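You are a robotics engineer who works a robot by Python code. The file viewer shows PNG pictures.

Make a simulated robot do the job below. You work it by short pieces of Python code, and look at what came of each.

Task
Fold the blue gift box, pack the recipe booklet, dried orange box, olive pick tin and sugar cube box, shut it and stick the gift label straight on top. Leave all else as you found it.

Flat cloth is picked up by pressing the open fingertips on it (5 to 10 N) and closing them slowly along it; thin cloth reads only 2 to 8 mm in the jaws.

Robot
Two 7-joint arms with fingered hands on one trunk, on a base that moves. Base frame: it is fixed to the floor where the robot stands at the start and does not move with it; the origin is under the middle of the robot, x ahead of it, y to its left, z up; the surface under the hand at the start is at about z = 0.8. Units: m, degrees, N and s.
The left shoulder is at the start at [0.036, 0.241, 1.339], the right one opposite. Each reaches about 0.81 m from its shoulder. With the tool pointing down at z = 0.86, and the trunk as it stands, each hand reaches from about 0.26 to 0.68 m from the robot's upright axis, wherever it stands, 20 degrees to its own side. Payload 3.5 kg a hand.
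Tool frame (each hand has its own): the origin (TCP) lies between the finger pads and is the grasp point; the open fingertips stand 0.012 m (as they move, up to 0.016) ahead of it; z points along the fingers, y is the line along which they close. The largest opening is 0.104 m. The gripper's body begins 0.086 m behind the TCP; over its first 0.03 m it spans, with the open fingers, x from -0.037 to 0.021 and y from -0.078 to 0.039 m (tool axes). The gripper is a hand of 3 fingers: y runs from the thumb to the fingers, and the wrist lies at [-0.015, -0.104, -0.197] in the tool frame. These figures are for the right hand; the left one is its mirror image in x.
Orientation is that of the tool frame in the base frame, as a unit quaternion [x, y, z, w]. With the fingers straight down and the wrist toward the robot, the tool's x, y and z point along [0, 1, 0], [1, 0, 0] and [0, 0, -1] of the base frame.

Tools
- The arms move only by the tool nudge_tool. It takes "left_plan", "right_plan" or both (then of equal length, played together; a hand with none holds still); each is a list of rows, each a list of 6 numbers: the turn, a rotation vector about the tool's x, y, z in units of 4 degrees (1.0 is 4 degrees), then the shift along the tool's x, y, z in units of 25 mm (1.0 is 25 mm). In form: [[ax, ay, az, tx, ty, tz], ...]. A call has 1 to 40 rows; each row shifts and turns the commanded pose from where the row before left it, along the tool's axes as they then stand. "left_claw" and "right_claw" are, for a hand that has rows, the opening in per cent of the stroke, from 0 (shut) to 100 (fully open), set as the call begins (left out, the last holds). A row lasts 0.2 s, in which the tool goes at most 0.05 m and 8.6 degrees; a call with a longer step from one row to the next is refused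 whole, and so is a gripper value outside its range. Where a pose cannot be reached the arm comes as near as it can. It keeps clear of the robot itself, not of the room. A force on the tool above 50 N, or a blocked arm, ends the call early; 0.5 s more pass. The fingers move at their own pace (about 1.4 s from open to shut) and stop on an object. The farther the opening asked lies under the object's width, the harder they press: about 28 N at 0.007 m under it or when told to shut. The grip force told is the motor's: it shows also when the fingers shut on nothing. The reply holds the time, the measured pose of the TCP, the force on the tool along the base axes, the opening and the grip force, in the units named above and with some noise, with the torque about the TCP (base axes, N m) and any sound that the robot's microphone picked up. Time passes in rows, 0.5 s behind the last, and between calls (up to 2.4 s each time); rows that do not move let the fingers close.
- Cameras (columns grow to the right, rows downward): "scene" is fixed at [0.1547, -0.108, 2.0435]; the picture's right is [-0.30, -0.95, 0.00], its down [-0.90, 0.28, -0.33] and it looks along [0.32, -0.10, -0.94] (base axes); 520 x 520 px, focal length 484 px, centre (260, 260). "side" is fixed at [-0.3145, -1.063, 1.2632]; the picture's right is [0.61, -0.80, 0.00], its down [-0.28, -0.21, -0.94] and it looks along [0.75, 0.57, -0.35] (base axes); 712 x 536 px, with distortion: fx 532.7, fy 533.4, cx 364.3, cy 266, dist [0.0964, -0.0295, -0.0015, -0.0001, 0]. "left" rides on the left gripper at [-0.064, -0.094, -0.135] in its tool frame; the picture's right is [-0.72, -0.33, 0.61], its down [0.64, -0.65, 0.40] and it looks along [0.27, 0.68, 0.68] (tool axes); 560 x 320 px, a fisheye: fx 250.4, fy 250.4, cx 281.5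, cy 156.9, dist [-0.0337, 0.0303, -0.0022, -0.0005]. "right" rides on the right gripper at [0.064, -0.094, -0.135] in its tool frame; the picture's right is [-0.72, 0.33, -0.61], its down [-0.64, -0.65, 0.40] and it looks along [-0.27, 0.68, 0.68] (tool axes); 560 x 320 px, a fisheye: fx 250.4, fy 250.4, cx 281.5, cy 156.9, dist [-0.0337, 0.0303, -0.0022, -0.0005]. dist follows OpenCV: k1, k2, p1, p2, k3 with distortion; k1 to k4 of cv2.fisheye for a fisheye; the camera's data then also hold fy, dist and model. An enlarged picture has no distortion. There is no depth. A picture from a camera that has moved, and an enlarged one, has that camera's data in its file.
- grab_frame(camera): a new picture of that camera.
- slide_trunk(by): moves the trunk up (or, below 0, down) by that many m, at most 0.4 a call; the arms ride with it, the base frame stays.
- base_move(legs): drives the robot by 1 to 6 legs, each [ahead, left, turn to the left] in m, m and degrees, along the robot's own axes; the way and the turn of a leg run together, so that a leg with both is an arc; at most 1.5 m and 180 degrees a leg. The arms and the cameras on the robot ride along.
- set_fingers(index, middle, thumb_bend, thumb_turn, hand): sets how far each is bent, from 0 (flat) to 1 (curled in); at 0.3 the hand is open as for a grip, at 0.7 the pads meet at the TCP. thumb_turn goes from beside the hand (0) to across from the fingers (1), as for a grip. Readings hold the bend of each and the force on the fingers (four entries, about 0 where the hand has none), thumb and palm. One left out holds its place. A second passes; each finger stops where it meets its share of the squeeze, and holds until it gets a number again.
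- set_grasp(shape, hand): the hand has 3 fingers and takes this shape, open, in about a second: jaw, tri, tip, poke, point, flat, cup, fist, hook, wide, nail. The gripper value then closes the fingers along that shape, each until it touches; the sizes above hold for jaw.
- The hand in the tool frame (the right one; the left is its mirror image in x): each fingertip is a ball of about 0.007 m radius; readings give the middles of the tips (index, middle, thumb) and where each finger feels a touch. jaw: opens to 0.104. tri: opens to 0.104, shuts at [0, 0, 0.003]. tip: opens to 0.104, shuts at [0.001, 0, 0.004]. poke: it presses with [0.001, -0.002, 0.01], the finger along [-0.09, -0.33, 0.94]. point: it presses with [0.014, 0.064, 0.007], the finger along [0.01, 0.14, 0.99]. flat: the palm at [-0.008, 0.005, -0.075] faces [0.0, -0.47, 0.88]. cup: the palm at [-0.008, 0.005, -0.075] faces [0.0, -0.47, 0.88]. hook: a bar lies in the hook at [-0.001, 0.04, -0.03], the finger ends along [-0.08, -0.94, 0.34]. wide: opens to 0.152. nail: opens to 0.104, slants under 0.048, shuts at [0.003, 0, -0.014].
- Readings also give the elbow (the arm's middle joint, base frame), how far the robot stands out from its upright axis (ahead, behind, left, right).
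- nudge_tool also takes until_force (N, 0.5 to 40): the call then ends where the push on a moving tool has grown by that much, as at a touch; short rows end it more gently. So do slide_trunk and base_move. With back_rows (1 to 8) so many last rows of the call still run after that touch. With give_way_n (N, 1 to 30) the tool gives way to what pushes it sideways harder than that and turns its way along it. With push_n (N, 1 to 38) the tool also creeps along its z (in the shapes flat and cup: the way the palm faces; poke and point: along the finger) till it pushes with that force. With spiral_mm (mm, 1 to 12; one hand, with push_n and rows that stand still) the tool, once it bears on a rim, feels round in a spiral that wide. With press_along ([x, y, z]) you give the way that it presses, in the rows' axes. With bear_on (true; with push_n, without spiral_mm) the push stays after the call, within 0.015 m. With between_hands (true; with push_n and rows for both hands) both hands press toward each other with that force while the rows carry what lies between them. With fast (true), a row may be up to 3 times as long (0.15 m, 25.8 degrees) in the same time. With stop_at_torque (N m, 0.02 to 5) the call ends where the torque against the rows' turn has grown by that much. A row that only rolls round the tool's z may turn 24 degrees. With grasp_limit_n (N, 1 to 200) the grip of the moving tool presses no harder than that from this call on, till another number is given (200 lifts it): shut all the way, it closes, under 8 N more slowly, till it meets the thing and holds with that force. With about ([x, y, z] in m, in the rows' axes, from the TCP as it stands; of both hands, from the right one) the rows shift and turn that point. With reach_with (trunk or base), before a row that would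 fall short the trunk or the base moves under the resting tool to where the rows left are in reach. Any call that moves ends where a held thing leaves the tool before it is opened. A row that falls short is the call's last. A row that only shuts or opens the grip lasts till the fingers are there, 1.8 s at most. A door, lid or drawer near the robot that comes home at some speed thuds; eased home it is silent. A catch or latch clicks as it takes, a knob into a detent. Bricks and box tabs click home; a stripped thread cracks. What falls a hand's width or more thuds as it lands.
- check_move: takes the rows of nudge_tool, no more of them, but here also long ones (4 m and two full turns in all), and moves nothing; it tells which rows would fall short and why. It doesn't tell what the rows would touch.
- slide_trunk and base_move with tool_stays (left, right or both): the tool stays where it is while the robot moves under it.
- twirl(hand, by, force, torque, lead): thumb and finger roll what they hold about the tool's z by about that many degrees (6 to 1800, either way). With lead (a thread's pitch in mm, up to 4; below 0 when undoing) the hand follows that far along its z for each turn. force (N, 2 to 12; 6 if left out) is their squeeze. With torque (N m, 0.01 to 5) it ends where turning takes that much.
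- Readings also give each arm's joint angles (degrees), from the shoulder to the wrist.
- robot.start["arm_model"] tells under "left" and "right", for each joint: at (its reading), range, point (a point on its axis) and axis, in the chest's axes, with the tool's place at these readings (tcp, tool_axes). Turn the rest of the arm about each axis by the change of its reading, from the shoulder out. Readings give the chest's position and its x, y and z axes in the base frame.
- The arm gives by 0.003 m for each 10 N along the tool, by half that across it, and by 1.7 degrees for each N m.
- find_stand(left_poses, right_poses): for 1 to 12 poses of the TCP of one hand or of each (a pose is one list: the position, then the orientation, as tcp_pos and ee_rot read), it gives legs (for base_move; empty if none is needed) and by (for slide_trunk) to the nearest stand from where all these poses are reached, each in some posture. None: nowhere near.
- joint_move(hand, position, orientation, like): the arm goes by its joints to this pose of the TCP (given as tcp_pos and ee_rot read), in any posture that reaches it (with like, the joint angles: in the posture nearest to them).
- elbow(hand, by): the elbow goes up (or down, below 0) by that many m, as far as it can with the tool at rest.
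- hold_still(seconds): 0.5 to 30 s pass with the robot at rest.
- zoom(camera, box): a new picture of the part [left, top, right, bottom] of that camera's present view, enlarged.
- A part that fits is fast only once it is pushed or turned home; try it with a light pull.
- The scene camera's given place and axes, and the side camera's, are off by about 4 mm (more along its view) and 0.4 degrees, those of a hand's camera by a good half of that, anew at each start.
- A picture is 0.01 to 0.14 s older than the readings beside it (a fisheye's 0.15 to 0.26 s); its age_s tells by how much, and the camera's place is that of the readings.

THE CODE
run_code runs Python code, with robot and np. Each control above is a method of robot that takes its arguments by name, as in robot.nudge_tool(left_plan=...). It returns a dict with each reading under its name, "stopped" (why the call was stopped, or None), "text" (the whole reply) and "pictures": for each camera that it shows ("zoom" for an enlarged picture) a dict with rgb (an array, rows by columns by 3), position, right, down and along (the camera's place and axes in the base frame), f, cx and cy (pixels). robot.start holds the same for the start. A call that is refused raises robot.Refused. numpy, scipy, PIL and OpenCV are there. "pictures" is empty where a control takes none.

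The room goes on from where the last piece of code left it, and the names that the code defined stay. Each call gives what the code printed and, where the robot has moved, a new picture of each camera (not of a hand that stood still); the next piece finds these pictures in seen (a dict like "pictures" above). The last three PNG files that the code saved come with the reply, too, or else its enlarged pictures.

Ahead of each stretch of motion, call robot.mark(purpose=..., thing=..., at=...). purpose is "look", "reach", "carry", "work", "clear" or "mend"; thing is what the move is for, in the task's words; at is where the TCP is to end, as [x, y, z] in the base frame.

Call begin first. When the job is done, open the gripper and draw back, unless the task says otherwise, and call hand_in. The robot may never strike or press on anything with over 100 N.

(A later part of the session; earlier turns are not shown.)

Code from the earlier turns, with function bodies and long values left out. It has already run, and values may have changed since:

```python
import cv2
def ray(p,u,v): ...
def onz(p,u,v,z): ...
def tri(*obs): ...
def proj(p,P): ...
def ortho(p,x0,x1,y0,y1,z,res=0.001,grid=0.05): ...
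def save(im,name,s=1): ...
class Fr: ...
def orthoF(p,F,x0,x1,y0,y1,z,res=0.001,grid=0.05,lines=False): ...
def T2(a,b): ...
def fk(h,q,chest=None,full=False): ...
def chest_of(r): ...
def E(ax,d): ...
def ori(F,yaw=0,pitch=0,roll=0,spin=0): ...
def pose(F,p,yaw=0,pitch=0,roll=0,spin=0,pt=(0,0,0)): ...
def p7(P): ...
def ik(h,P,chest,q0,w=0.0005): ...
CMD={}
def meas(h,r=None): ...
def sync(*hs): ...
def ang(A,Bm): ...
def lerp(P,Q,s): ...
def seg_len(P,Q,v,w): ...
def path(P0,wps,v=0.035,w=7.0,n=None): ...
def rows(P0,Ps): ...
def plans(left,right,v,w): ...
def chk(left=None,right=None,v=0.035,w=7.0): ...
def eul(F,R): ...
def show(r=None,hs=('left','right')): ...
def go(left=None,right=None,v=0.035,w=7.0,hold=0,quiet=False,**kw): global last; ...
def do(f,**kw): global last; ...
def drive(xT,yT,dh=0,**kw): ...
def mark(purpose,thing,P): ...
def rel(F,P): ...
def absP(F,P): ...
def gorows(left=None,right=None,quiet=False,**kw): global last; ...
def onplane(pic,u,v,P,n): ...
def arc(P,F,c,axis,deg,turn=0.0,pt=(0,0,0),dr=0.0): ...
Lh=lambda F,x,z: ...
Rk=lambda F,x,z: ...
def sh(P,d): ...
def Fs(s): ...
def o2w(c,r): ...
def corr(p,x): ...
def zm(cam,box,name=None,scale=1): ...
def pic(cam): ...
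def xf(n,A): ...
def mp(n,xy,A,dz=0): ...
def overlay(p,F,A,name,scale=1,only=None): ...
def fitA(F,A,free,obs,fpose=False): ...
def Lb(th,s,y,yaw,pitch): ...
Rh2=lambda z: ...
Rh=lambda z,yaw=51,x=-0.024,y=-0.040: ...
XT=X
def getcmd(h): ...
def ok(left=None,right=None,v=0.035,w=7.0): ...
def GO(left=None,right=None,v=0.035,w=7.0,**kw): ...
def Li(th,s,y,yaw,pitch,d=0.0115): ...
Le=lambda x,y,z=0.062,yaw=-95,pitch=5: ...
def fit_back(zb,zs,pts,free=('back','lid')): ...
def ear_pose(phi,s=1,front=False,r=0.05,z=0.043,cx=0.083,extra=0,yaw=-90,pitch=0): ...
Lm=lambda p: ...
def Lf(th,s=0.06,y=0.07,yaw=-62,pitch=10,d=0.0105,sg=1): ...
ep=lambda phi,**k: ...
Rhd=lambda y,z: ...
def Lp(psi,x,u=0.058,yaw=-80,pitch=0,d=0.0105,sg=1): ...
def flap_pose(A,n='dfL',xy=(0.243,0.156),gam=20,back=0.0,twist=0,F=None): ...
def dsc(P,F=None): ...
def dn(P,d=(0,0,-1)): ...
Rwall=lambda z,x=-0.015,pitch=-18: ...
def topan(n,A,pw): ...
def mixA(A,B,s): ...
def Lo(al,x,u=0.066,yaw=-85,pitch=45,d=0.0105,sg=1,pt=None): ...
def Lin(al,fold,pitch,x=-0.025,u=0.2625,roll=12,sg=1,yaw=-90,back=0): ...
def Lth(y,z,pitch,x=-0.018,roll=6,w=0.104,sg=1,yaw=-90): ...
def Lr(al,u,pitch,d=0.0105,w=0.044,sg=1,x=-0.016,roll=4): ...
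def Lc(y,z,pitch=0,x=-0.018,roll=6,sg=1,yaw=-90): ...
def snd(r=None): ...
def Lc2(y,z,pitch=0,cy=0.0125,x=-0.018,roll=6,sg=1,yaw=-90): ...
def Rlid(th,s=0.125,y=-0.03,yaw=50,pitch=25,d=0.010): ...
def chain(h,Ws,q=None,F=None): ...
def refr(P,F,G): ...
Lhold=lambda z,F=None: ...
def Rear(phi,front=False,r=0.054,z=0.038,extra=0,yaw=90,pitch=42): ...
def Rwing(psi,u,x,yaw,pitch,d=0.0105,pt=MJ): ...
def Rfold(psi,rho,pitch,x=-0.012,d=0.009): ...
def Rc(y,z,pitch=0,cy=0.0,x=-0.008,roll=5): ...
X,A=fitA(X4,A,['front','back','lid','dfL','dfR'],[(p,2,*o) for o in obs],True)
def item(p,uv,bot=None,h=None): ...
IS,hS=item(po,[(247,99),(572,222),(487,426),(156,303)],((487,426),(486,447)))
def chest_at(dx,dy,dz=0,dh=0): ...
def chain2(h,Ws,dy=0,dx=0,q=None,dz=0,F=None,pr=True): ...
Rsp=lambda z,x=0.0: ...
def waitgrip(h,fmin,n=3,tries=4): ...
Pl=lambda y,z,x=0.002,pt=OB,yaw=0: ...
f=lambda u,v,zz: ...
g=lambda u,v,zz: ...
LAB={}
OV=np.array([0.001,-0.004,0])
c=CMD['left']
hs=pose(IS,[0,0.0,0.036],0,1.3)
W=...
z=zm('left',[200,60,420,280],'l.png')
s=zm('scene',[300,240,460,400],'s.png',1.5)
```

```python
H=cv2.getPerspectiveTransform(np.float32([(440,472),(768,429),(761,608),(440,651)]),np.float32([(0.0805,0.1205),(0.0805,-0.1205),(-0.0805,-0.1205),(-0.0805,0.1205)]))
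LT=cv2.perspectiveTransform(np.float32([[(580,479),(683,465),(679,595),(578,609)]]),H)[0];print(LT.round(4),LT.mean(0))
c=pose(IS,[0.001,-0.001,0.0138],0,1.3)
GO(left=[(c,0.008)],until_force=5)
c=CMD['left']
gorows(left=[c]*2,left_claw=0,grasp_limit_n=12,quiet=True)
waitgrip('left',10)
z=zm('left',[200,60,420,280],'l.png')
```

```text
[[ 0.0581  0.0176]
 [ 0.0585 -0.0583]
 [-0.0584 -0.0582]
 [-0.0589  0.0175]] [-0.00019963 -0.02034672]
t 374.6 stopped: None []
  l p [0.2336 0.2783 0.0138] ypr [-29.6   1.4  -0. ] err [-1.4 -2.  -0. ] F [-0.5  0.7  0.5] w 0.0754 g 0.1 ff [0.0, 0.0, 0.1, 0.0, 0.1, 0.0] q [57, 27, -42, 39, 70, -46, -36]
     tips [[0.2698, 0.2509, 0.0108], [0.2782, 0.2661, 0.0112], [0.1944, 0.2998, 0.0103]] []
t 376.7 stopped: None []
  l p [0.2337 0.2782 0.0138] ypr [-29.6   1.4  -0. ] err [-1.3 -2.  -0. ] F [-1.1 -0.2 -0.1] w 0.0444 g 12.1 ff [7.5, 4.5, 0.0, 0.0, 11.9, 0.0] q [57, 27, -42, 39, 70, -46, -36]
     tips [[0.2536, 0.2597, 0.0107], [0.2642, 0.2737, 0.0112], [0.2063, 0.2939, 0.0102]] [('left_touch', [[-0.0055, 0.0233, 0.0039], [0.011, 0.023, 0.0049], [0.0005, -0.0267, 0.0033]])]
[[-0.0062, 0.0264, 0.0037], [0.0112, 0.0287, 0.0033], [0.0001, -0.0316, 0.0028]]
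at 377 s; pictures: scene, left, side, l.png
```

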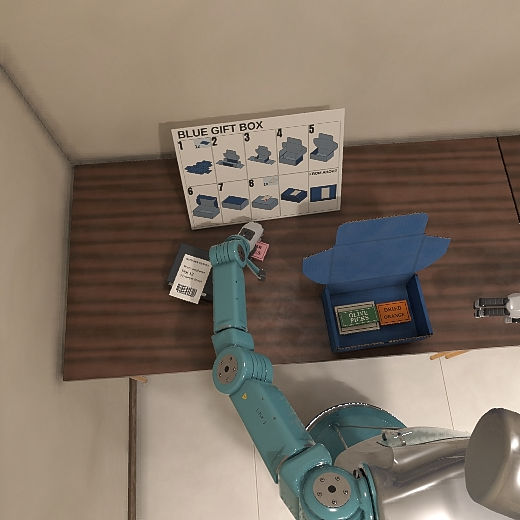

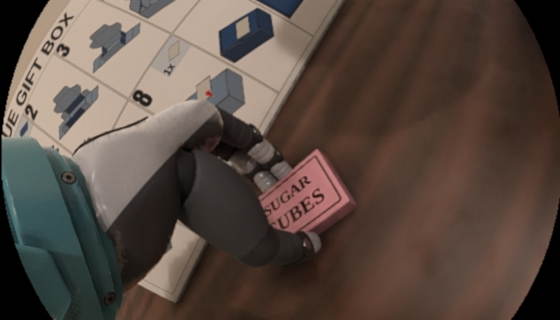

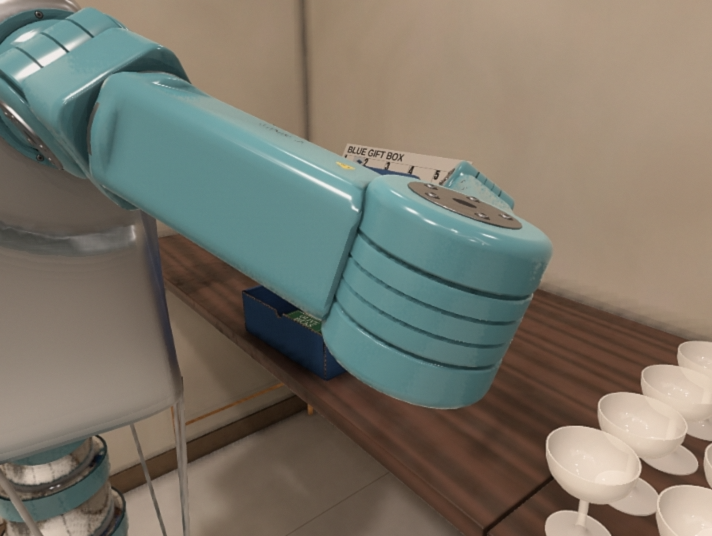

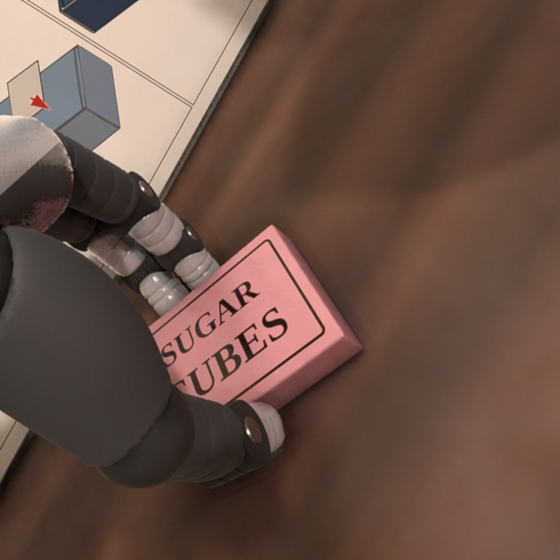

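```python
f=lambda u,v,zz:X.l(onz(s,u/1.5,v/1.5,0.8+zz)).round(4)
print('olive right',f(371,321,0.024),f(386,394,0.024),'orange',f(375,314,0.016),f(516,292,0.016),f(540,394,0.016),f(395,414,0.016))
P,R=meas('left')
cs=[R.T@(onz(z,u,v,0.799+0.0145)-P) for u,v in[(272,225),(355,342)]]
print(np.round(cs,4))
OS=np.array([np.mean([c[0] for c in cs])+0.0375,-0.002,0]);print(OS)
c0=CMD['left']
W=[(sh(c0,[0,0,0.02]),0.008),(pose(X,[0.18,0.275,0.085],-27,1.2),0.03),pose(X,[0.07,0.27,0.125],-16,1.2),pose(X,[0.0,0.19,0.122],-5,1.2),Pl(-0.02,0.115,pt=OS),(Pl(-0.056,0.085,pt=OS),0.03),(Pl(-0.058,0.042,pt=OS),0.02)]
chain('left',W,F=XT)
mark('carry','sugar cube box',Pl(-0.058,0.03,pt=OS))
r=GO(left=W,v=0.04)
z=zm('left',[180,20,480,320],'l.png',1.5)
s=zm('scene',[300,240,460,400],'s.png',1.5)
```

```text
olive right [ 0.0243 -0.0151  0.024 ] [-0.0158 -0.0142  0.024 ] orange [ 0.0295 -0.0203  0.016 ] [ 0.0305 -0.099   0.016 ] [-0.0262 -0.0982  0.016 ] [-0.0257 -0.0188  0.016 ]
[[-0.0381  0.0245  0.0009]
 [-0.0392 -0.0286 -0.0004]]
[-0.00114441 -0.002       0.        ]
[0.273 0.437 0.034] [ 57.  30. -42.  45.  69. -48. -31.] 0.0 0.0 [[-0.09, 0.49, 0.28], [0.18, 0.5, 0.23]]
[0.219 0.428 0.085] [ 47.  43. -40.  79.  59. -56.  -5.] 0.0 0.0 [[-0.15, 0.55, 0.28], [0.13, 0.48, 0.28]]
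[0.11  0.416 0.125] [ 31.  60. -35. 116.  45. -63.  31.] 0.0 0.0 [[-0.22, 0.61, 0.3], [0.01, 0.45, 0.32]]
[0.045 0.331 0.122] [ 27.  48. -40. 134.  22. -87.  54.] 0.0 0.0 [[-0.22, 0.57, 0.25], [-0.06, 0.35, 0.32]]
[0.063 0.123 0.115] [  49.   11.  -69.  112.    8. -105.   74.] 0.0 0.0 [[-0.1, 0.39, 0.23], [-0.05, 0.13, 0.31]]
[0.065 0.087 0.085] [  48.    6.  -72.  102.    5. -100.   76.] 0.0 0.0 [[-0.1, 0.36, 0.22], [-0.04, 0.1, 0.28]]
[0.065 0.085 0.042] [ 45.   6. -75.  97.   2. -93.  78.] 0.0 0.0 [[-0.12, 0.36, 0.21], [-0.04, 0.09, 0.24]]
t 381.2 stopped: None []
  l p [ 0.0041 -0.0575  0.0414] ypr [-0.1  1.   0.1] err [ 0.1 -0.7 -0.6] F [ 0.5 -0.1 -0.1] w 0.0434 g 11.5 ff [7.2, 4.5, 0.0, 0.0, 11.8, 0.1] q [40, 4, -68, 97, -3, -94, 71]
     tips [[0.0306, -0.0638, 0.0381], [0.0312, -0.0469, 0.0372], [-0.0291, -0.0575, 0.0374]] [('left_touch', [[-0.0069, 0.0231, 0.0038], [0.0109, 0.0223, 0.0035], [-0.0002, -0.027, 0.0028]])]
at 381 s; pictures: scene, left, side, l.png, s.png
```

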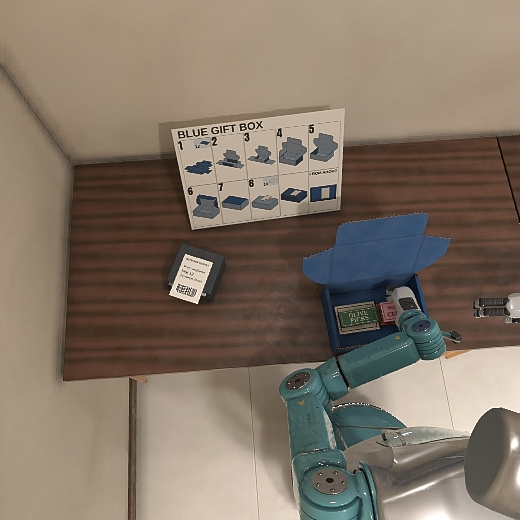

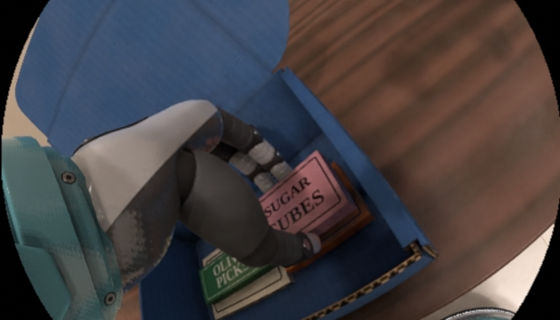

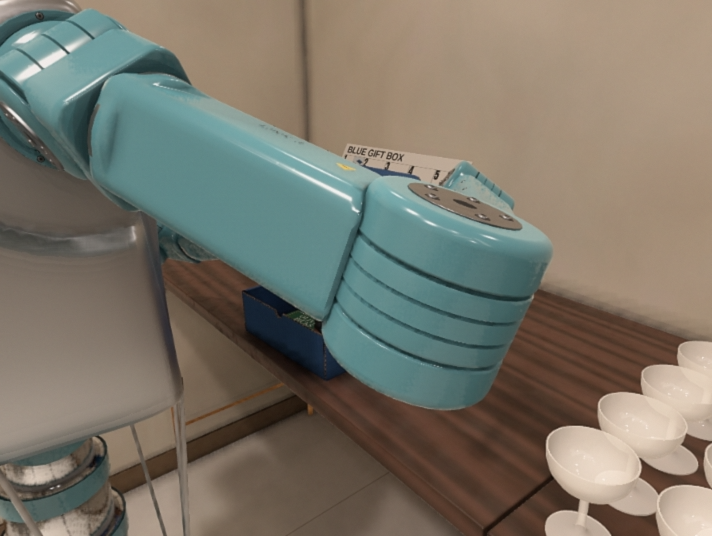

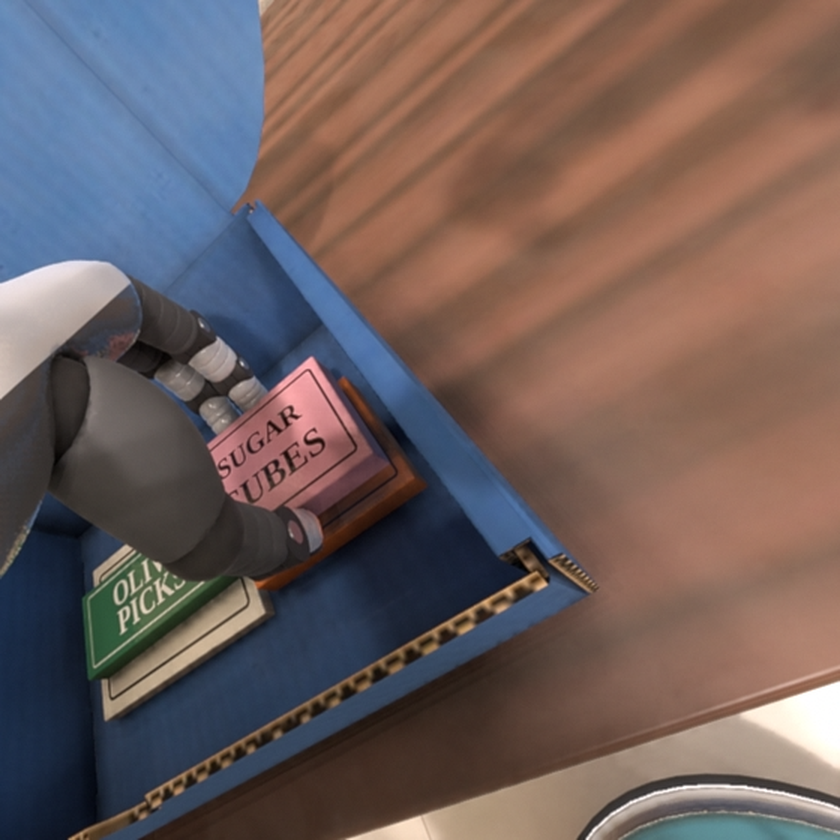

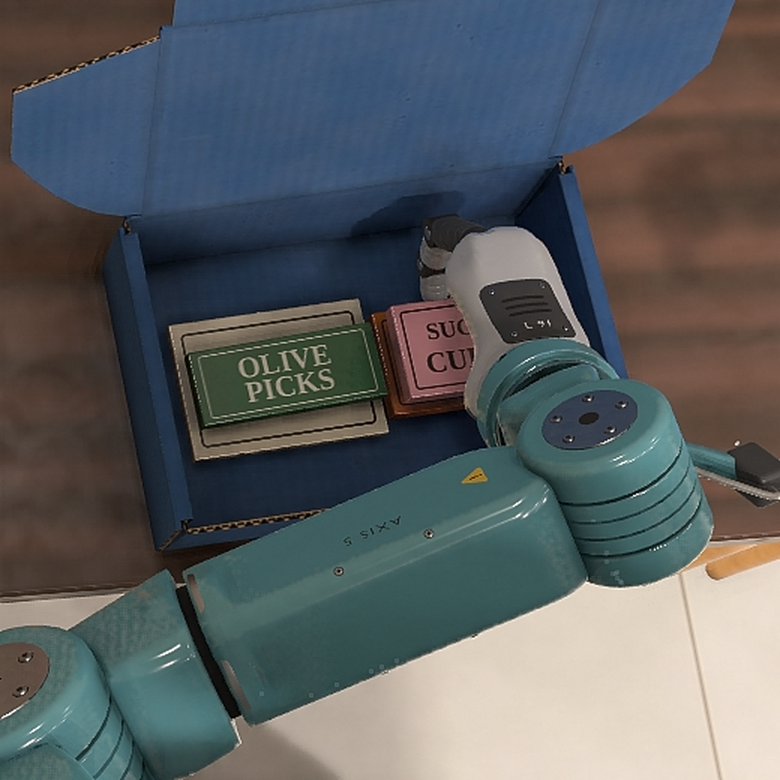

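```python
GO(left=[(Pl(-0.0565,0.0305,pt=OS),0.005)],until_force=4)
c=CMD['left']
mark('clear','sugar cube box',Pl(-0.04,0.12))
gorows(left=[c]*2,left_claw=62)
print([ (j['range']) for j in robot.start['arm_model']['left']['joints']] if 'joints' in robot.start['arm_model']['left'] else robot.start['arm_model']['left'])
```

```text
t 382.2 stopped: None []
  l p [ 0.0051 -0.0566  0.0298] ypr [-0.3  1.1  0. ] err [ 1.1 -1.2 -0.7] F [ 0.1 -0.4 -0.3] w 0.0434 g 12.5 ff [7.2, 4.6, 0.0, 0.0, 11.8, 0.0] q [39, 4, -69, 96, -4, -92, 71]
     tips [[0.0315, -0.0629, 0.0266], [0.0322, -0.046, 0.0256], [-0.0282, -0.0564, 0.0258]] [('left_touch', [[-0.0056, 0.0225, 0.0041], [0.0106, 0.0225, 0.0036], [0.0002, -0.0271, 0.0035]])]
t 383.8 stopped: None []
  l p [ 0.005  -0.0568  0.0302] ypr [-0.3  1.1  0. ] err [ 1.  -1.4 -0.3] F [-0.1 -0.6 -0.8] w 0.0633 g 0.1 ff [0.0, 0.0, 0.1, 0.1, 0.0, 0.0] q [39, 4, -69, 96, -4, -92, 71]
     tips [[0.0443, -0.0628, 0.0267], [0.0446, -0.0464, 0.027], [-0.0344, -0.0568, 0.0269]] []
{'at': [26.63, -8.62, -38.38, 120.0, -16.16, -114.06, 30.01], 'range': [[-66.0, 170.0], [-23.0, 147.0], [-147.0, 147.0], [2.0, 144.0], [-164.0, 164.0], [-115.0, 115.0], [-172.0, 172.0]], 'point': [[0.02, 0.1735, 0.0], [0.02, 0.2405, 0.0], [0.0601, 0.227, -0.08], [0.1726, 0.1777, -0.2541], [0.2242, 0.1244, -0.1969], [0.2903, 0.038, -0.042], [0.3253, 0.038, -0.0844]], 'axis': [[0.0, -1.0, 0.0], [0.894, 0.0, 0.4482], [-0.4431, 0.1499, 0.8839], [-0.6077, -0.775, -0.1733], [-0.3492, 0.4567, -0.8182], [-0.3852, -0.866, -0.319], [-0.6377, -0.0001, 0.7703]], 'slides': [False, False, False, False, False, False, False], 'tcp': [0.4036, 0.0229, -0.2343], 'tool_axes': [[-0.0001, 1.0, 0.0001], [0.999, 0.0001, 0.0458], [0.0458, 0.0001, -0.999]]}
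at 384 s; pictures: scene, left, side
```

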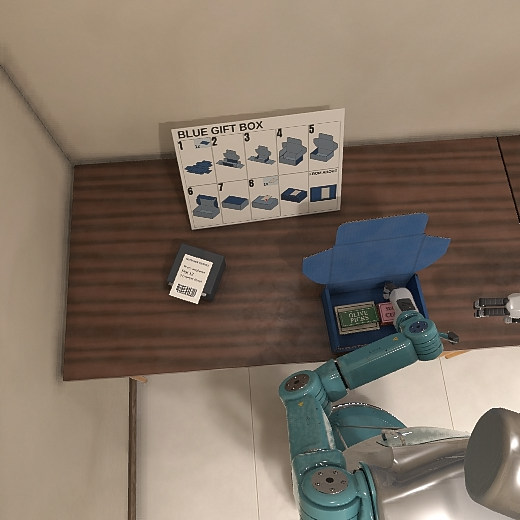

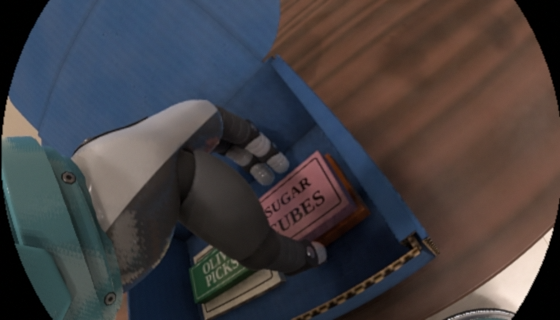

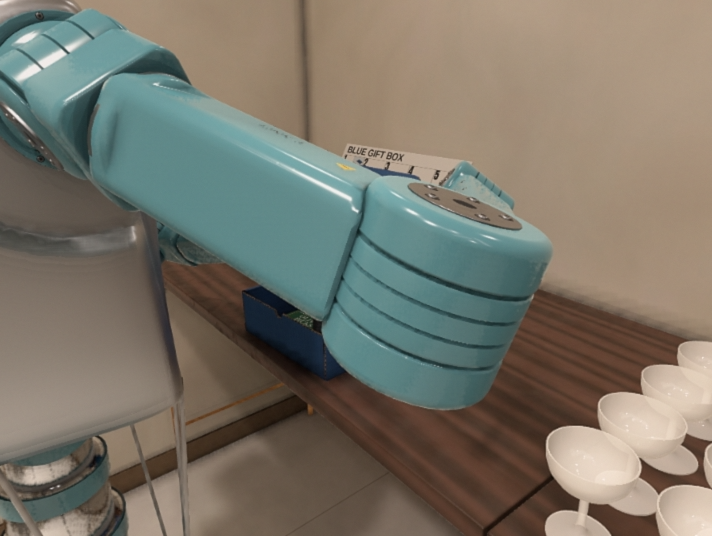

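```python
s=zm('scene',[280,195,470,385])
overlay(s,X,A,'s.png',1.8,only=['lid','tuck','dfL','dfR','front','spL','spR'])
overlay(LAB['box'],X,A,'sd.png',1.3,only=['lid','tuck','dfL','dfR','front','spL','spR','outR'])
def AA(th=None,**k):
    B=dict(A);B.update(k)
    if th is not None: B['lid']=th+90-B['back']
    if 'df' in k: B['dfL']=B['dfR']=k['df']
    return B
def tuck_pose(B,d=0.055,y=0.0,twist=0,back=0.0):
    Rm,t=xf('tuck',B);z=-Rm[:,0];yy=-Rm[:,2];R=np.array([np.cross(yy,z),yy,z]).T
    R=E('y',-twist)@R
    return X.w(mp('tuck',(0.309+d,y),B,-0.0015)-R[:,2]*(back+0.003)),X.R@R
th0=A['back']+A['lid']-90;print(th0)
Wt=[tuck_pose(AA(th0),y=0.01,twist=8,back=0.04),tuck_pose(AA(th0),y=0.01,twist=8)]+[tuck_pose(AA(th0-8*k,tuck=112*k),y=0.01,twist=8-20*k) for k in np.linspace(0.2,1,5)]
print([eul(X,P[1]).tolist() for P in Wt])
q=chain('left',[pose(X,[0,-0.04,0.12],0,1.2),pose(X,[0.03,0.0,0.25],0,0)]+Wt)
for h,n,sg in(('left','dfL',1),('right','dfR',-1)):
    print(h)
    Wf=[flap_pose(AA(th0),n,(0.262,sg*0.158),30,0.05,0)]+[flap_pose(AA(th0,df=85*k),n,(0.262,sg*0.158),30,0,-18*k) for k in np.linspace(0,1,5)]
    print([eul(X,P[1]).tolist() for P in Wf])
    chain(h,Wf,q=q if h=='left' else None)
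```

```text
-20.23837969096948
[[0.0, -12.2, 0.0], [0.0, -12.2, 0.0], [0.0, 4.6, -0.0], [0.0, 21.4, -0.0], [0.0, 38.2, -0.0], [0.0, 55.0, -0.0], [0.0, 71.8, -0.0]]
[-0.   -0.04  0.12] [  44.    5.  -64.  109.    1. -107.   67.] 0.0 0.0 [[-0.16, 0.23, 0.21], [-0.11, -0.02, 0.32]]
[ 0.03 -0.    0.25] [  72.   13.  -63.  115.   34. -115.   77.] 0.0 0.0 [[-0.08, 0.27, 0.32], [-0.07, 0.02, 0.45]]
[0.165 0.01  0.317] [  88.    4.  -54.   66.   45. -103.   49.] 0.0 0.0 [[-0.06, 0.22, 0.41], [0.1, 0.03, 0.53]]
[0.157 0.01  0.277] [  83.    6.  -56.   71.   43. -101.   52.] 0.0 0.0 [[-0.06, 0.23, 0.38], [0.1, 0.03, 0.49]]
[0.14 0.01 0.28] [  77.   13.  -60.   95.   31. -101.   63.] 0.0 0.0 [[-0.07, 0.27, 0.35], [0.02, 0.03, 0.47]]
[0.124 0.01  0.275] [  72.   17.  -68.  110.   13. -100.   71.] 0.0 0.0 [[-0.08, 0.29, 0.33], [-0.05, 0.03, 0.42]]
[0.11  0.01  0.263] [ 68.  20. -79. 118. -10. -99.  80.] 0.0 0.0 [[-0.09, 0.3, 0.31], [-0.09, 0.03, 0.35]]
[0.1   0.01  0.245] [ 64.  21. -92. 115. -34. -98.  89.] 0.0 0.0 [[-0.1, 0.3, 0.28], [-0.12, 0.03, 0.27]]
[0.098 0.01  0.223] [  61.   18. -103.  103.  -55. -100.  100.] 0.0 0.0 [[-0.11, 0.29, 0.26], [-0.12, 0.03, 0.19]]
left
[[1.2, -20.2, -59.6], [0.0, -20.2, -60.0], [17.8, -19.3, -53.9], [35.2, -16.8, -48.5], [52.0, -12.8, -44.2], [68.3, -7.8, -41.3]]
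[0.128 0.204 0.204] [ 42.  53. -33.  90.  95. -55.  46.] 0.0 0.0 [[-0.21, 0.46, 0.3], [0.06, 0.38, 0.32]]
[0.121 0.161 0.18 ] [ 41.  49. -36.  92.  90. -51.  49.] 0.0 0.0 [[-0.2, 0.45, 0.28], [0.05, 0.34, 0.3]]
[0.104 0.158 0.187] [ 32.  50. -30. 112.  57. -54.  85.] 0.0 0.0 [[-0.23, 0.46, 0.27], [-0.01, 0.3, 0.32]]
[0.088 0.148 0.192] [ 29.  44. -29. 125.  31. -74. 109.] 0.0 0.0 [[-0.23, 0.43, 0.24], [-0.06, 0.24, 0.34]]
[0.077 0.133 0.197] [ 33.  33. -38. 130.  10. -97. 122.] 0.0 0.0 [[-0.21, 0.38, 0.21], [-0.08, 0.17, 0.35]]
[0.071 0.115 0.199] [  32.   13.  -40.  125.  -18. -115.  117.] 0.0 0.0 [[-0.2, 0.28, 0.18], [-0.09, 0.09, 0.35]]
right
[[-0.5, -20.2, 59.8], [0.0, -20.2, 60.0], [-17.8, -19.3, 53.9], [-35.2, -16.8, 48.5], [-52.0, -12.8, 44.2], [-68.3, -7.8, 41.3]]
[ 0.129 -0.204  0.204] [ 61.  48. -56.  80. 105. -51.  40.] 0.0 0.0 [[-0.21, -0.46, 0.32], [0.06, -0.38, 0.32]]
[ 0.121 -0.161  0.18 ] [ 59.  45. -59.  84. 100. -45.  45.] 0.0 0.0 [[-0.2, -0.45, 0.31], [0.05, -0.34, 0.3]]
[ 0.104 -0.158  0.187] [ 51.  49. -53. 105.  61. -47.  87.] 0.0 0.0 [[-0.23, -0.46, 0.3], [-0.01, -0.3, 0.32]]
[ 0.088 -0.148  0.192] [ 47.  45. -50. 119.  34. -67. 115.] 0.0 0.0 [[-0.23, -0.45, 0.28], [-0.06, -0.24, 0.34]]
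[ 0.077 -0.133  0.197] [ 48.  34. -55. 124.  16. -92. 130.] 0.0 0.0 [[-0.21, -0.4, 0.25], [-0.08, -0.17, 0.35]]
[ 0.071 -0.115  0.199] [  54.   21.  -64.  120.    6. -114.  141.] 0.0 0.0 [[-0.17, -0.34, 0.25], [-0.09, -0.09, 0.35]]
at 384 s; pictures: s.png, sd.png
```

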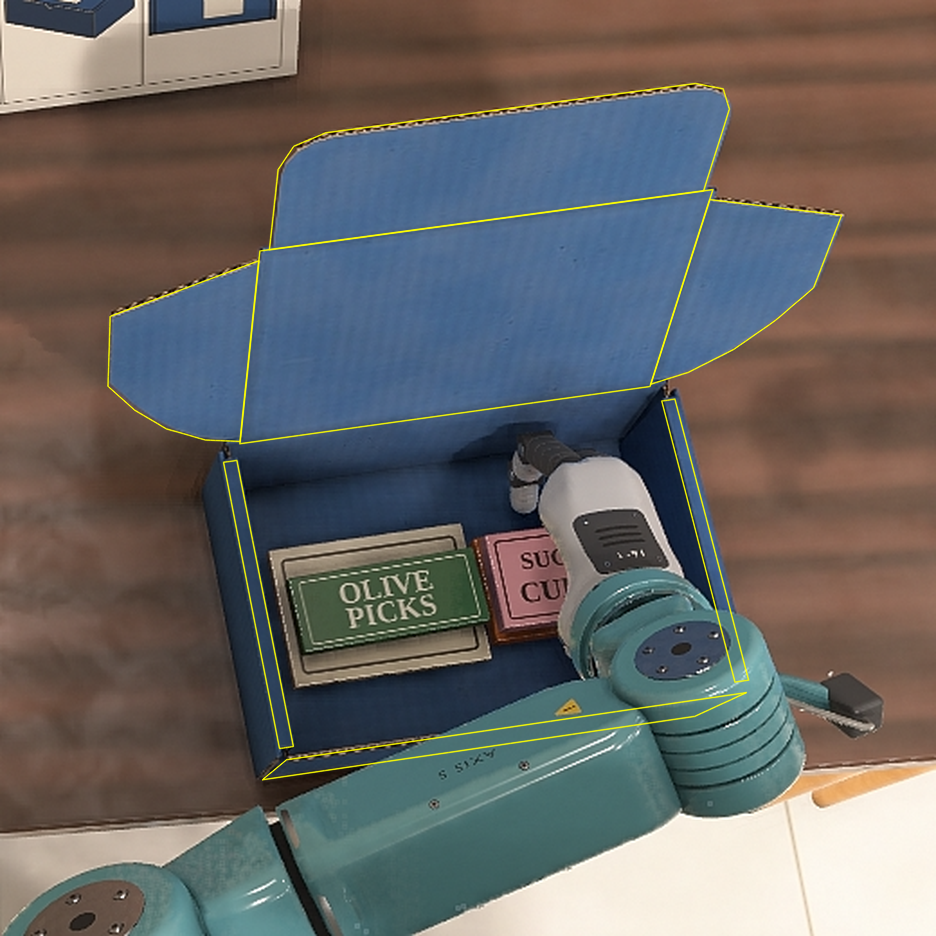

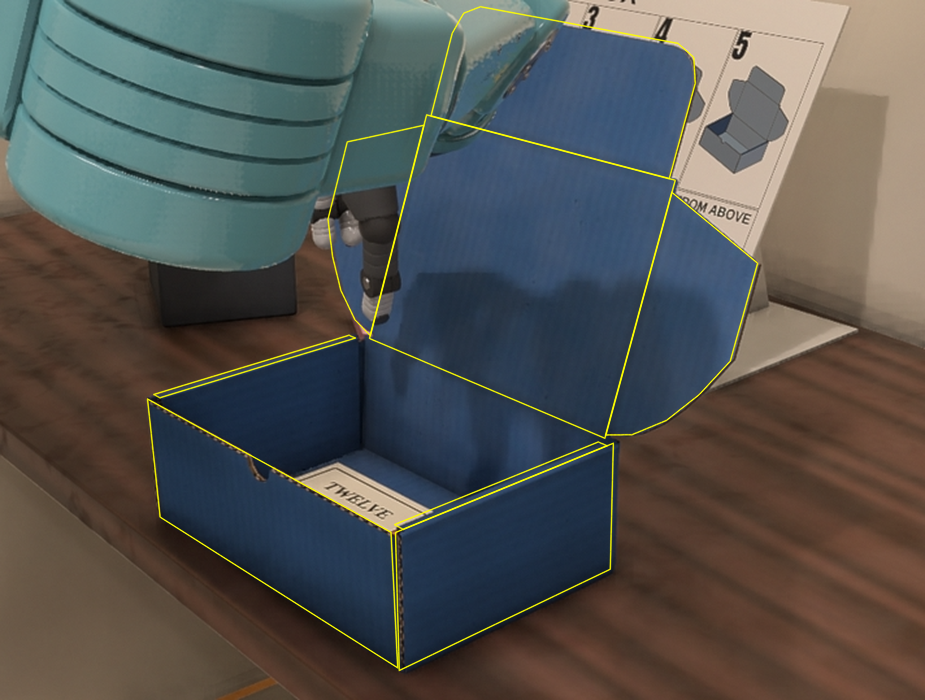

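```python
Wt=[tuck_pose(AA(th0),y=0.03,twist=8,back=0.048),tuck_pose(AA(th0),y=0.03,twist=8)]+[tuck_pose(AA(th0-8*k,tuck=112*k),y=0.03,twist=8-20*k) for k in np.linspace(0.2,1,5)]
Wup=[pose(X,[0.004,-0.055,0.07],0,1.2),pose(X,[0.005,-0.035,0.125],0,0),pose(X,[0.05,0.02,0.25],0,-10),pose(X,[0.10,0.03,0.322],0,-12)]
q=chain('left',Wup+Wt)
for gam,tw in[(30,-25),(20,-18),(20,-25),(10,-18),(10,-25)]:
  print(gam,tw)
  for h,n,sg in(('left','dfL',1),):
    Wf=[flap_pose(AA(th0,df=85*k),n,(0.258,sg*0.158),gam,0,tw*k) for k in np.linspace(0,1,5)]
    q=chain2(h,Wf[:1],q=np.array([50,47,-50,87,95,-50,47.]),F=X)
    q=chain2(h,Wf[1:-1],q=q,F=X,pr=False)
    q=chain2(h,Wf[-1:],q=q,F=X);P=Wf[-1];print('   cam',X.l(P[0]+P[1]@[-0.064,-0.094,-0.135]).round(3))
```

```text
[ 0.004 -0.055  0.07 ] [ 41.   4. -67. 101.  -2. -98.  69.] 0.0 0.0 [[-0.17, 0.22, 0.2], [-0.1, -0.04, 0.27]]
[ 0.005 -0.035  0.125] [  45.    5.  -62.  109.    3. -107.   66.] 0.0 0.0 [[-0.16, 0.23, 0.21], [-0.1, -0.02, 0.32]]
[0.05 0.02 0.25] [  70.   13.  -55.  106.   40. -115.   67.] 0.0 0.0 [[-0.08, 0.27, 0.32], [-0.02, 0.04, 0.46]]
[0.1   0.03  0.322] [  82.   10.  -50.   90.   46. -115.   58.] 0.0 0.0 [[-0.06, 0.26, 0.38], [0.04, 0.05, 0.54]]
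[0.167 0.03  0.324] [  87.    6.  -51.   68.   44. -105.   47.] 0.0 0.0 [[-0.06, 0.23, 0.41], [0.11, 0.05, 0.54]]
[0.157 0.03  0.277] [  81.    9.  -53.   74.   42. -103.   50.] 0.0 0.0 [[-0.06, 0.25, 0.38], [0.1, 0.05, 0.49]]
[0.14 0.03 0.28] [  75.   15.  -57.   97.   30. -102.   60.] 0.0 0.0 [[-0.07, 0.28, 0.34], [0.02, 0.05, 0.47]]
[0.124 0.03  0.275] [  70.   20.  -64.  113.   13. -100.   69.] 0.0 0.0 [[-0.09, 0.3, 0.32], [-0.05, 0.05, 0.42]]
[0.11  0.03  0.263] [ 65.  23. -76. 121. -11. -97.  77.] 0.0 0.0 [[-0.1, 0.32, 0.29], [-0.09, 0.05, 0.35]]
[0.1   0.03  0.245] [ 60.  25. -88. 118. -37. -95.  86.] 0.0 0.0 [[-0.12, 0.32, 0.27], [-0.12, 0.05, 0.27]]
[0.098 0.03  0.223] [ 58.  23. -98. 106. -59. -96.  99.] 0.0 0.0 [[-0.13, 0.32, 0.25], [-0.12, 0.05, 0.19]]
30 -25
   [0.12  0.161 0.176] [ 47.  53. -47.  92.  95. -45.  49.] 0.0 0.0 [[-0.2, 0.46, 0.3], [0.05, 0.34, 0.29]]
   [0.07  0.116 0.195] [  42.   29.  -51.  128.    3. -110.  134.] 0.0 0.0 [[-0.17, 0.35, 0.22], [-0.09, 0.11, 0.35]]
   cam [-0.     0.077  0.352]
20 -18
   [0.12  0.161 0.176] [ 39.  52. -41.  91. 104. -39.  43.] 0.0 0.0 [[-0.22, 0.46, 0.28], [0.04, 0.35, 0.26]]
   [0.07  0.115 0.194] [  26.   16.  -42.  128.  -25. -105.  125.] 0.0 0.0 [[-0.23, 0.29, 0.17], [-0.11, 0.09, 0.32]]
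   cam [-0.019  0.07   0.34 ]
20 -25
   [0.12  0.161 0.176] [ 39.  52. -41.  91. 104. -39.  43.] 0.0 0.0 [[-0.22, 0.46, 0.28], [0.04, 0.35, 0.26]]
   [0.07  0.116 0.194] [ 24.  20. -39. 131. -17. -99. 123.] 0.0 0.0 [[-0.24, 0.32, 0.17], [-0.12, 0.12, 0.32]]
   cam [-0.023  0.087  0.342]
10 -18
   [0.119 0.161 0.176] [ 30.  48. -33.  89. 111. -37.  36.] 0.0 0.0 [[-0.24, 0.45, 0.25], [0.03, 0.36, 0.23]]
   [0.069 0.115 0.194] [  6.  -1. -28. 128. -43. -80. 114.] 0.0 0.0 [[-0.33, 0.22, 0.14], [-0.13, 0.1, 0.29]]
   cam [-0.04   0.077  0.327]
10 -25
   [0.119 0.161 0.176] [ 30.  48. -33.  89. 111. -37.  36.] 0.0 0.0 [[-0.24, 0.45, 0.25], [0.03, 0.36, 0.23]]
   [0.07  0.116 0.194] [  5.   2. -25. 131. -32. -76. 110.] 0.0 0.0 [[-0.34, 0.24, 0.13], [-0.13, 0.12, 0.29]]
   cam [-0.044  0.095  0.328]
at 384 s; pictures: none, as the robot has not moved
```

```python
Wup=[(pose(X,[0.004,-0.055,0.06],0,1.2),0.02),pose(X,[0.005,-0.04,0.115],0,-1),pose(X,[0.06,0.02,0.25],0,-13),pose(X,[0.105,0.03,0.322],0,-15),(tuck_pose(AA(th0),y=0.03,twist=8,back=0.046),0.03),(tuck_pose(AA(th0),y=0.03,twist=8,back=0.022),0.02)]
FXY=lambda sg:(0.258,sg*0.158)
Rpre=flap_pose(AA(th0),'dfR',FXY(-1),20,0.06,0)
Wr=[lerp(sh(CMD['right'],X.R@[0.03,-0.05,0.03]),Rpre,0.5),Rpre]
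chain('right',path(CMD['right'],Wr,0.05,15))
mark('reach','tuck of the gift box lid',tuck_pose(AA(th0),y=0.03,twist=8))
r=GO(left=Wup,right=Wr,v=0.04,left_claw=40,right_claw=40)
z=zm('left',[160,40,440,320],'l.png',1.5)
s=zm('scene',[280,195,470,385]);overlay(s,X,A,'s.png',1.6,only=['lid','tuck','dfL','dfR','front','spL','spR'])
```

```text
[-0.035 -0.237  0.178] [ 40.  70. -44. 112. 113. -50. -41.] 0.0 0.0 [[-0.32, -0.52, 0.35], [-0.07, -0.4, 0.33]]
[-0.004 -0.242  0.186] [ 44.  65. -45. 103. 116. -53. -32.] 0.0 0.0 [[-0.3, -0.51, 0.33], [-0.03, -0.41, 0.33]]
[ 0.028 -0.247  0.194] [ 47.  61. -46.  94. 119. -55. -22.] 0.0 0.0 [[-0.28, -0.5, 0.33], [-0.01, -0.43, 0.32]]
[ 0.056 -0.245  0.198] [ 50.  57. -47.  87. 120. -55. -10.] 0.0 0.0 [[-0.26, -0.49, 0.32], [0.01, -0.43, 0.31]]
[ 0.079 -0.236  0.197] [ 52.  55. -50.  83. 120. -52.   2.] 0.0 0.0 [[-0.25, -0.48, 0.32], [0.03, -0.43, 0.3]]
[ 0.103 -0.226  0.196] [ 54.  52. -52.  80. 120. -49.  16.] 0.0 0.0 [[-0.24, -0.47, 0.31], [0.04, -0.42, 0.29]]
[ 0.126 -0.217  0.196] [ 56.  50. -56.  78. 119. -45.  31.] 0.0 0.0 [[-0.23, -0.47, 0.31], [0.04, -0.41, 0.28]]
t 387.4 stopped: None []
  l p [0.1606 0.0302 0.2988] ypr [ -0.  -12.4  -0.1] err [-0.7  0.2 -0.2] F [ 0.3 -0.6 -0.5] w 0.0419 g 0.1 ff [0.0, 0.0, 0.0, 0.0, 0.0, 0.1] q [93, 13, -68, 72, 59, -95, 56]
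     tips [[0.1871, 0.0249, 0.2893], [0.1861, 0.0414, 0.2898], [0.1317, 0.0292, 0.3018]] []
  r p [ 0.1255 -0.2183  0.1957] ypr [ -0.3 -20.2  70.1] err [-0.4 -1.   0.1] F [ 0.2  0.1 -0.5] w 0.0402 g 0.1 ff [0.0, 0.0, 0.0, 0.0, 0.0, 0.0] q [55, 49, -54, 78, 118, -46, 31]
     tips [[0.1535, -0.2128, 0.1899], [0.1486, -0.2183, 0.1754], [0.0972, -0.2153, 0.2043]] []
at 387 s; pictures: scene, right, left, side, l.png, s.png
```

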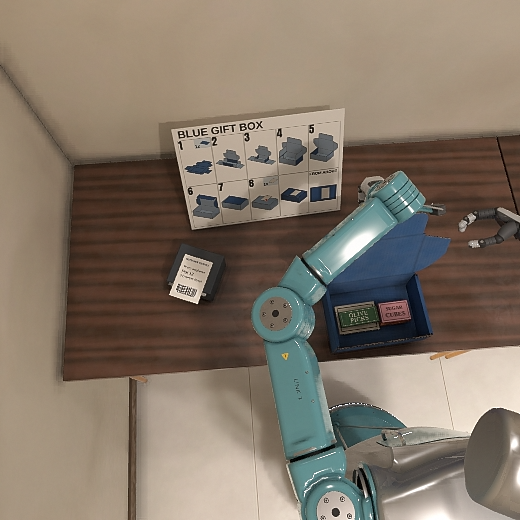

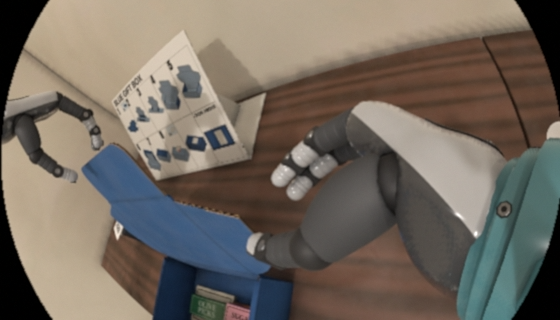

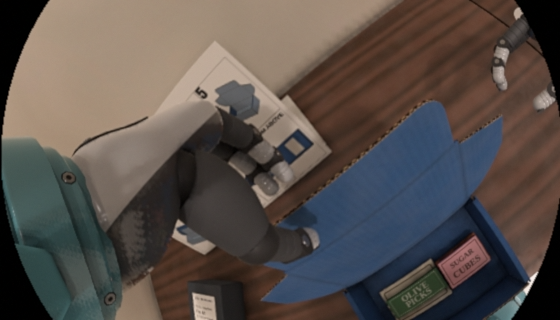

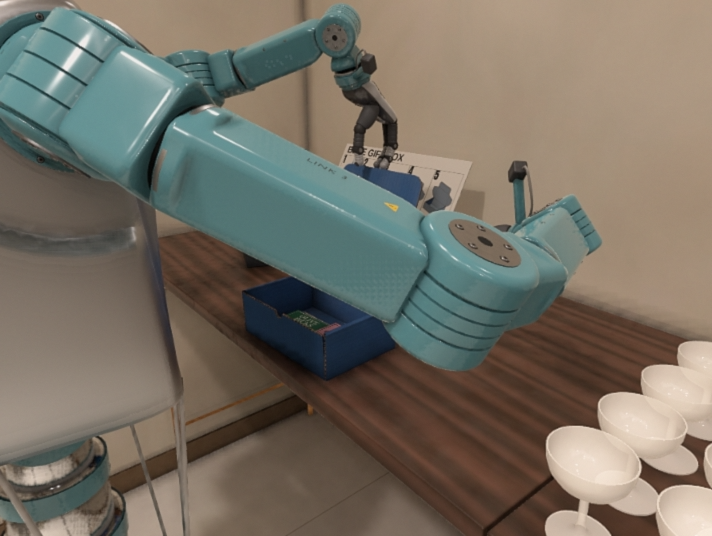

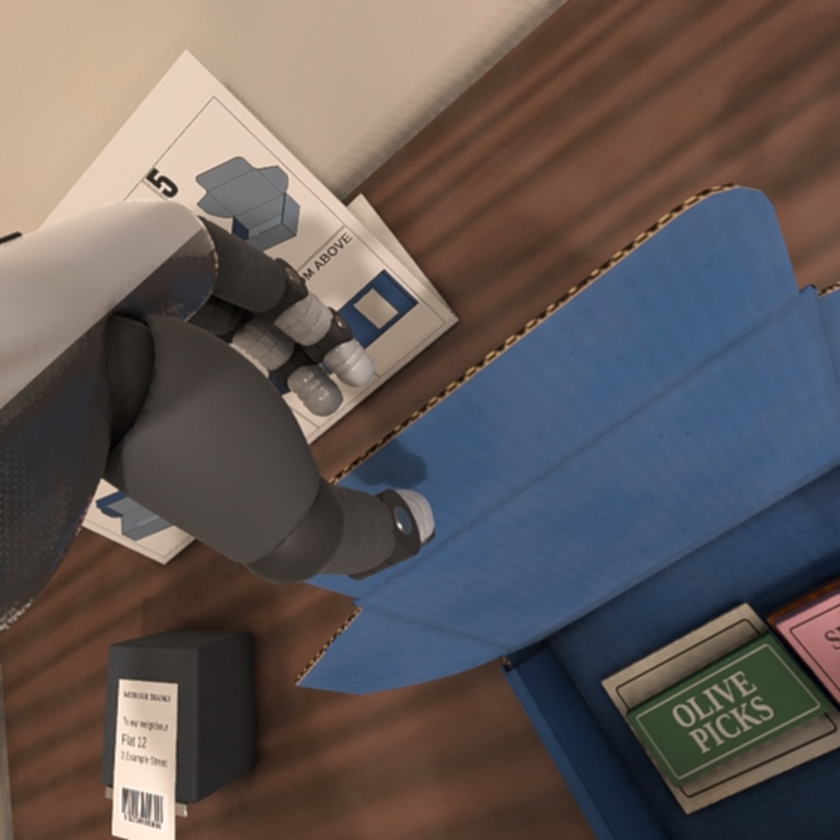

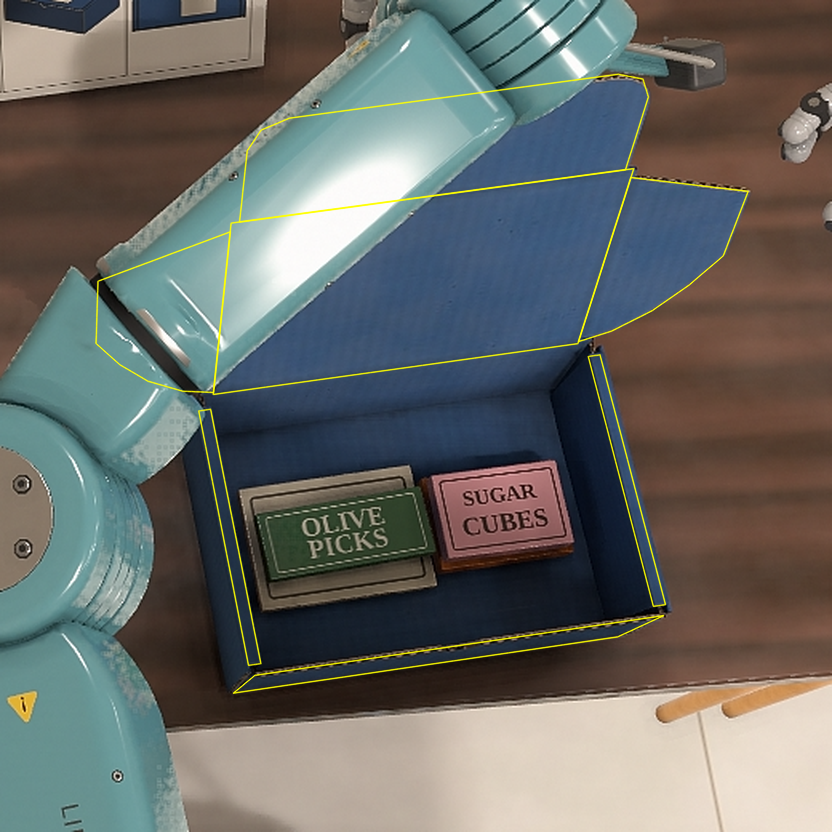

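```python
c=tuck_pose(AA(th0),y=0.03,twist=8)
GO(left=[(c,0.012)],quiet=True)
gorows(left=[c]*2,left_claw=0,grasp_limit_n=14,quiet=True)
waitgrip('left',11)
zr=zm('right',[0,60,200,260],'r.png',1.5)
z=zm('left',[160,40,440,320]);overlay(z,X,A,'l.png',1.5,only=['lid','tuck','dfL','dfR','spL'])
```

```text
t 390.7 stopped: None []
  l p [0.1571 0.0305 0.2772] ypr [ -0.  -12.4  -0.1] err [ 0.4  0.5 -0.3] F [-0.5  0.4  0.6] w 0.0002 g 14.7 ff [8.0, 4.9, 0.0, 0.0, 13.1, 0.0] q [90, 14, -69, 75, 58, -94, 57]
     tips [[0.158, 0.0247, 0.2725], [0.1593, 0.0407, 0.273], [0.1469, 0.0304, 0.2768]] [('left_touch', [[-0.0062, -0.0023, 0.0033], [0.0097, -0.0015, 0.003], [0.0002, -0.0053, 0.0036]])]
[[-0.0058, 0.0019, 0.0044], [0.0102, 0.0031, 0.0036], [-0.0001, -0.0098, 0.0026]]
at 391 s; pictures: scene, left, side, r.png, l.png
```

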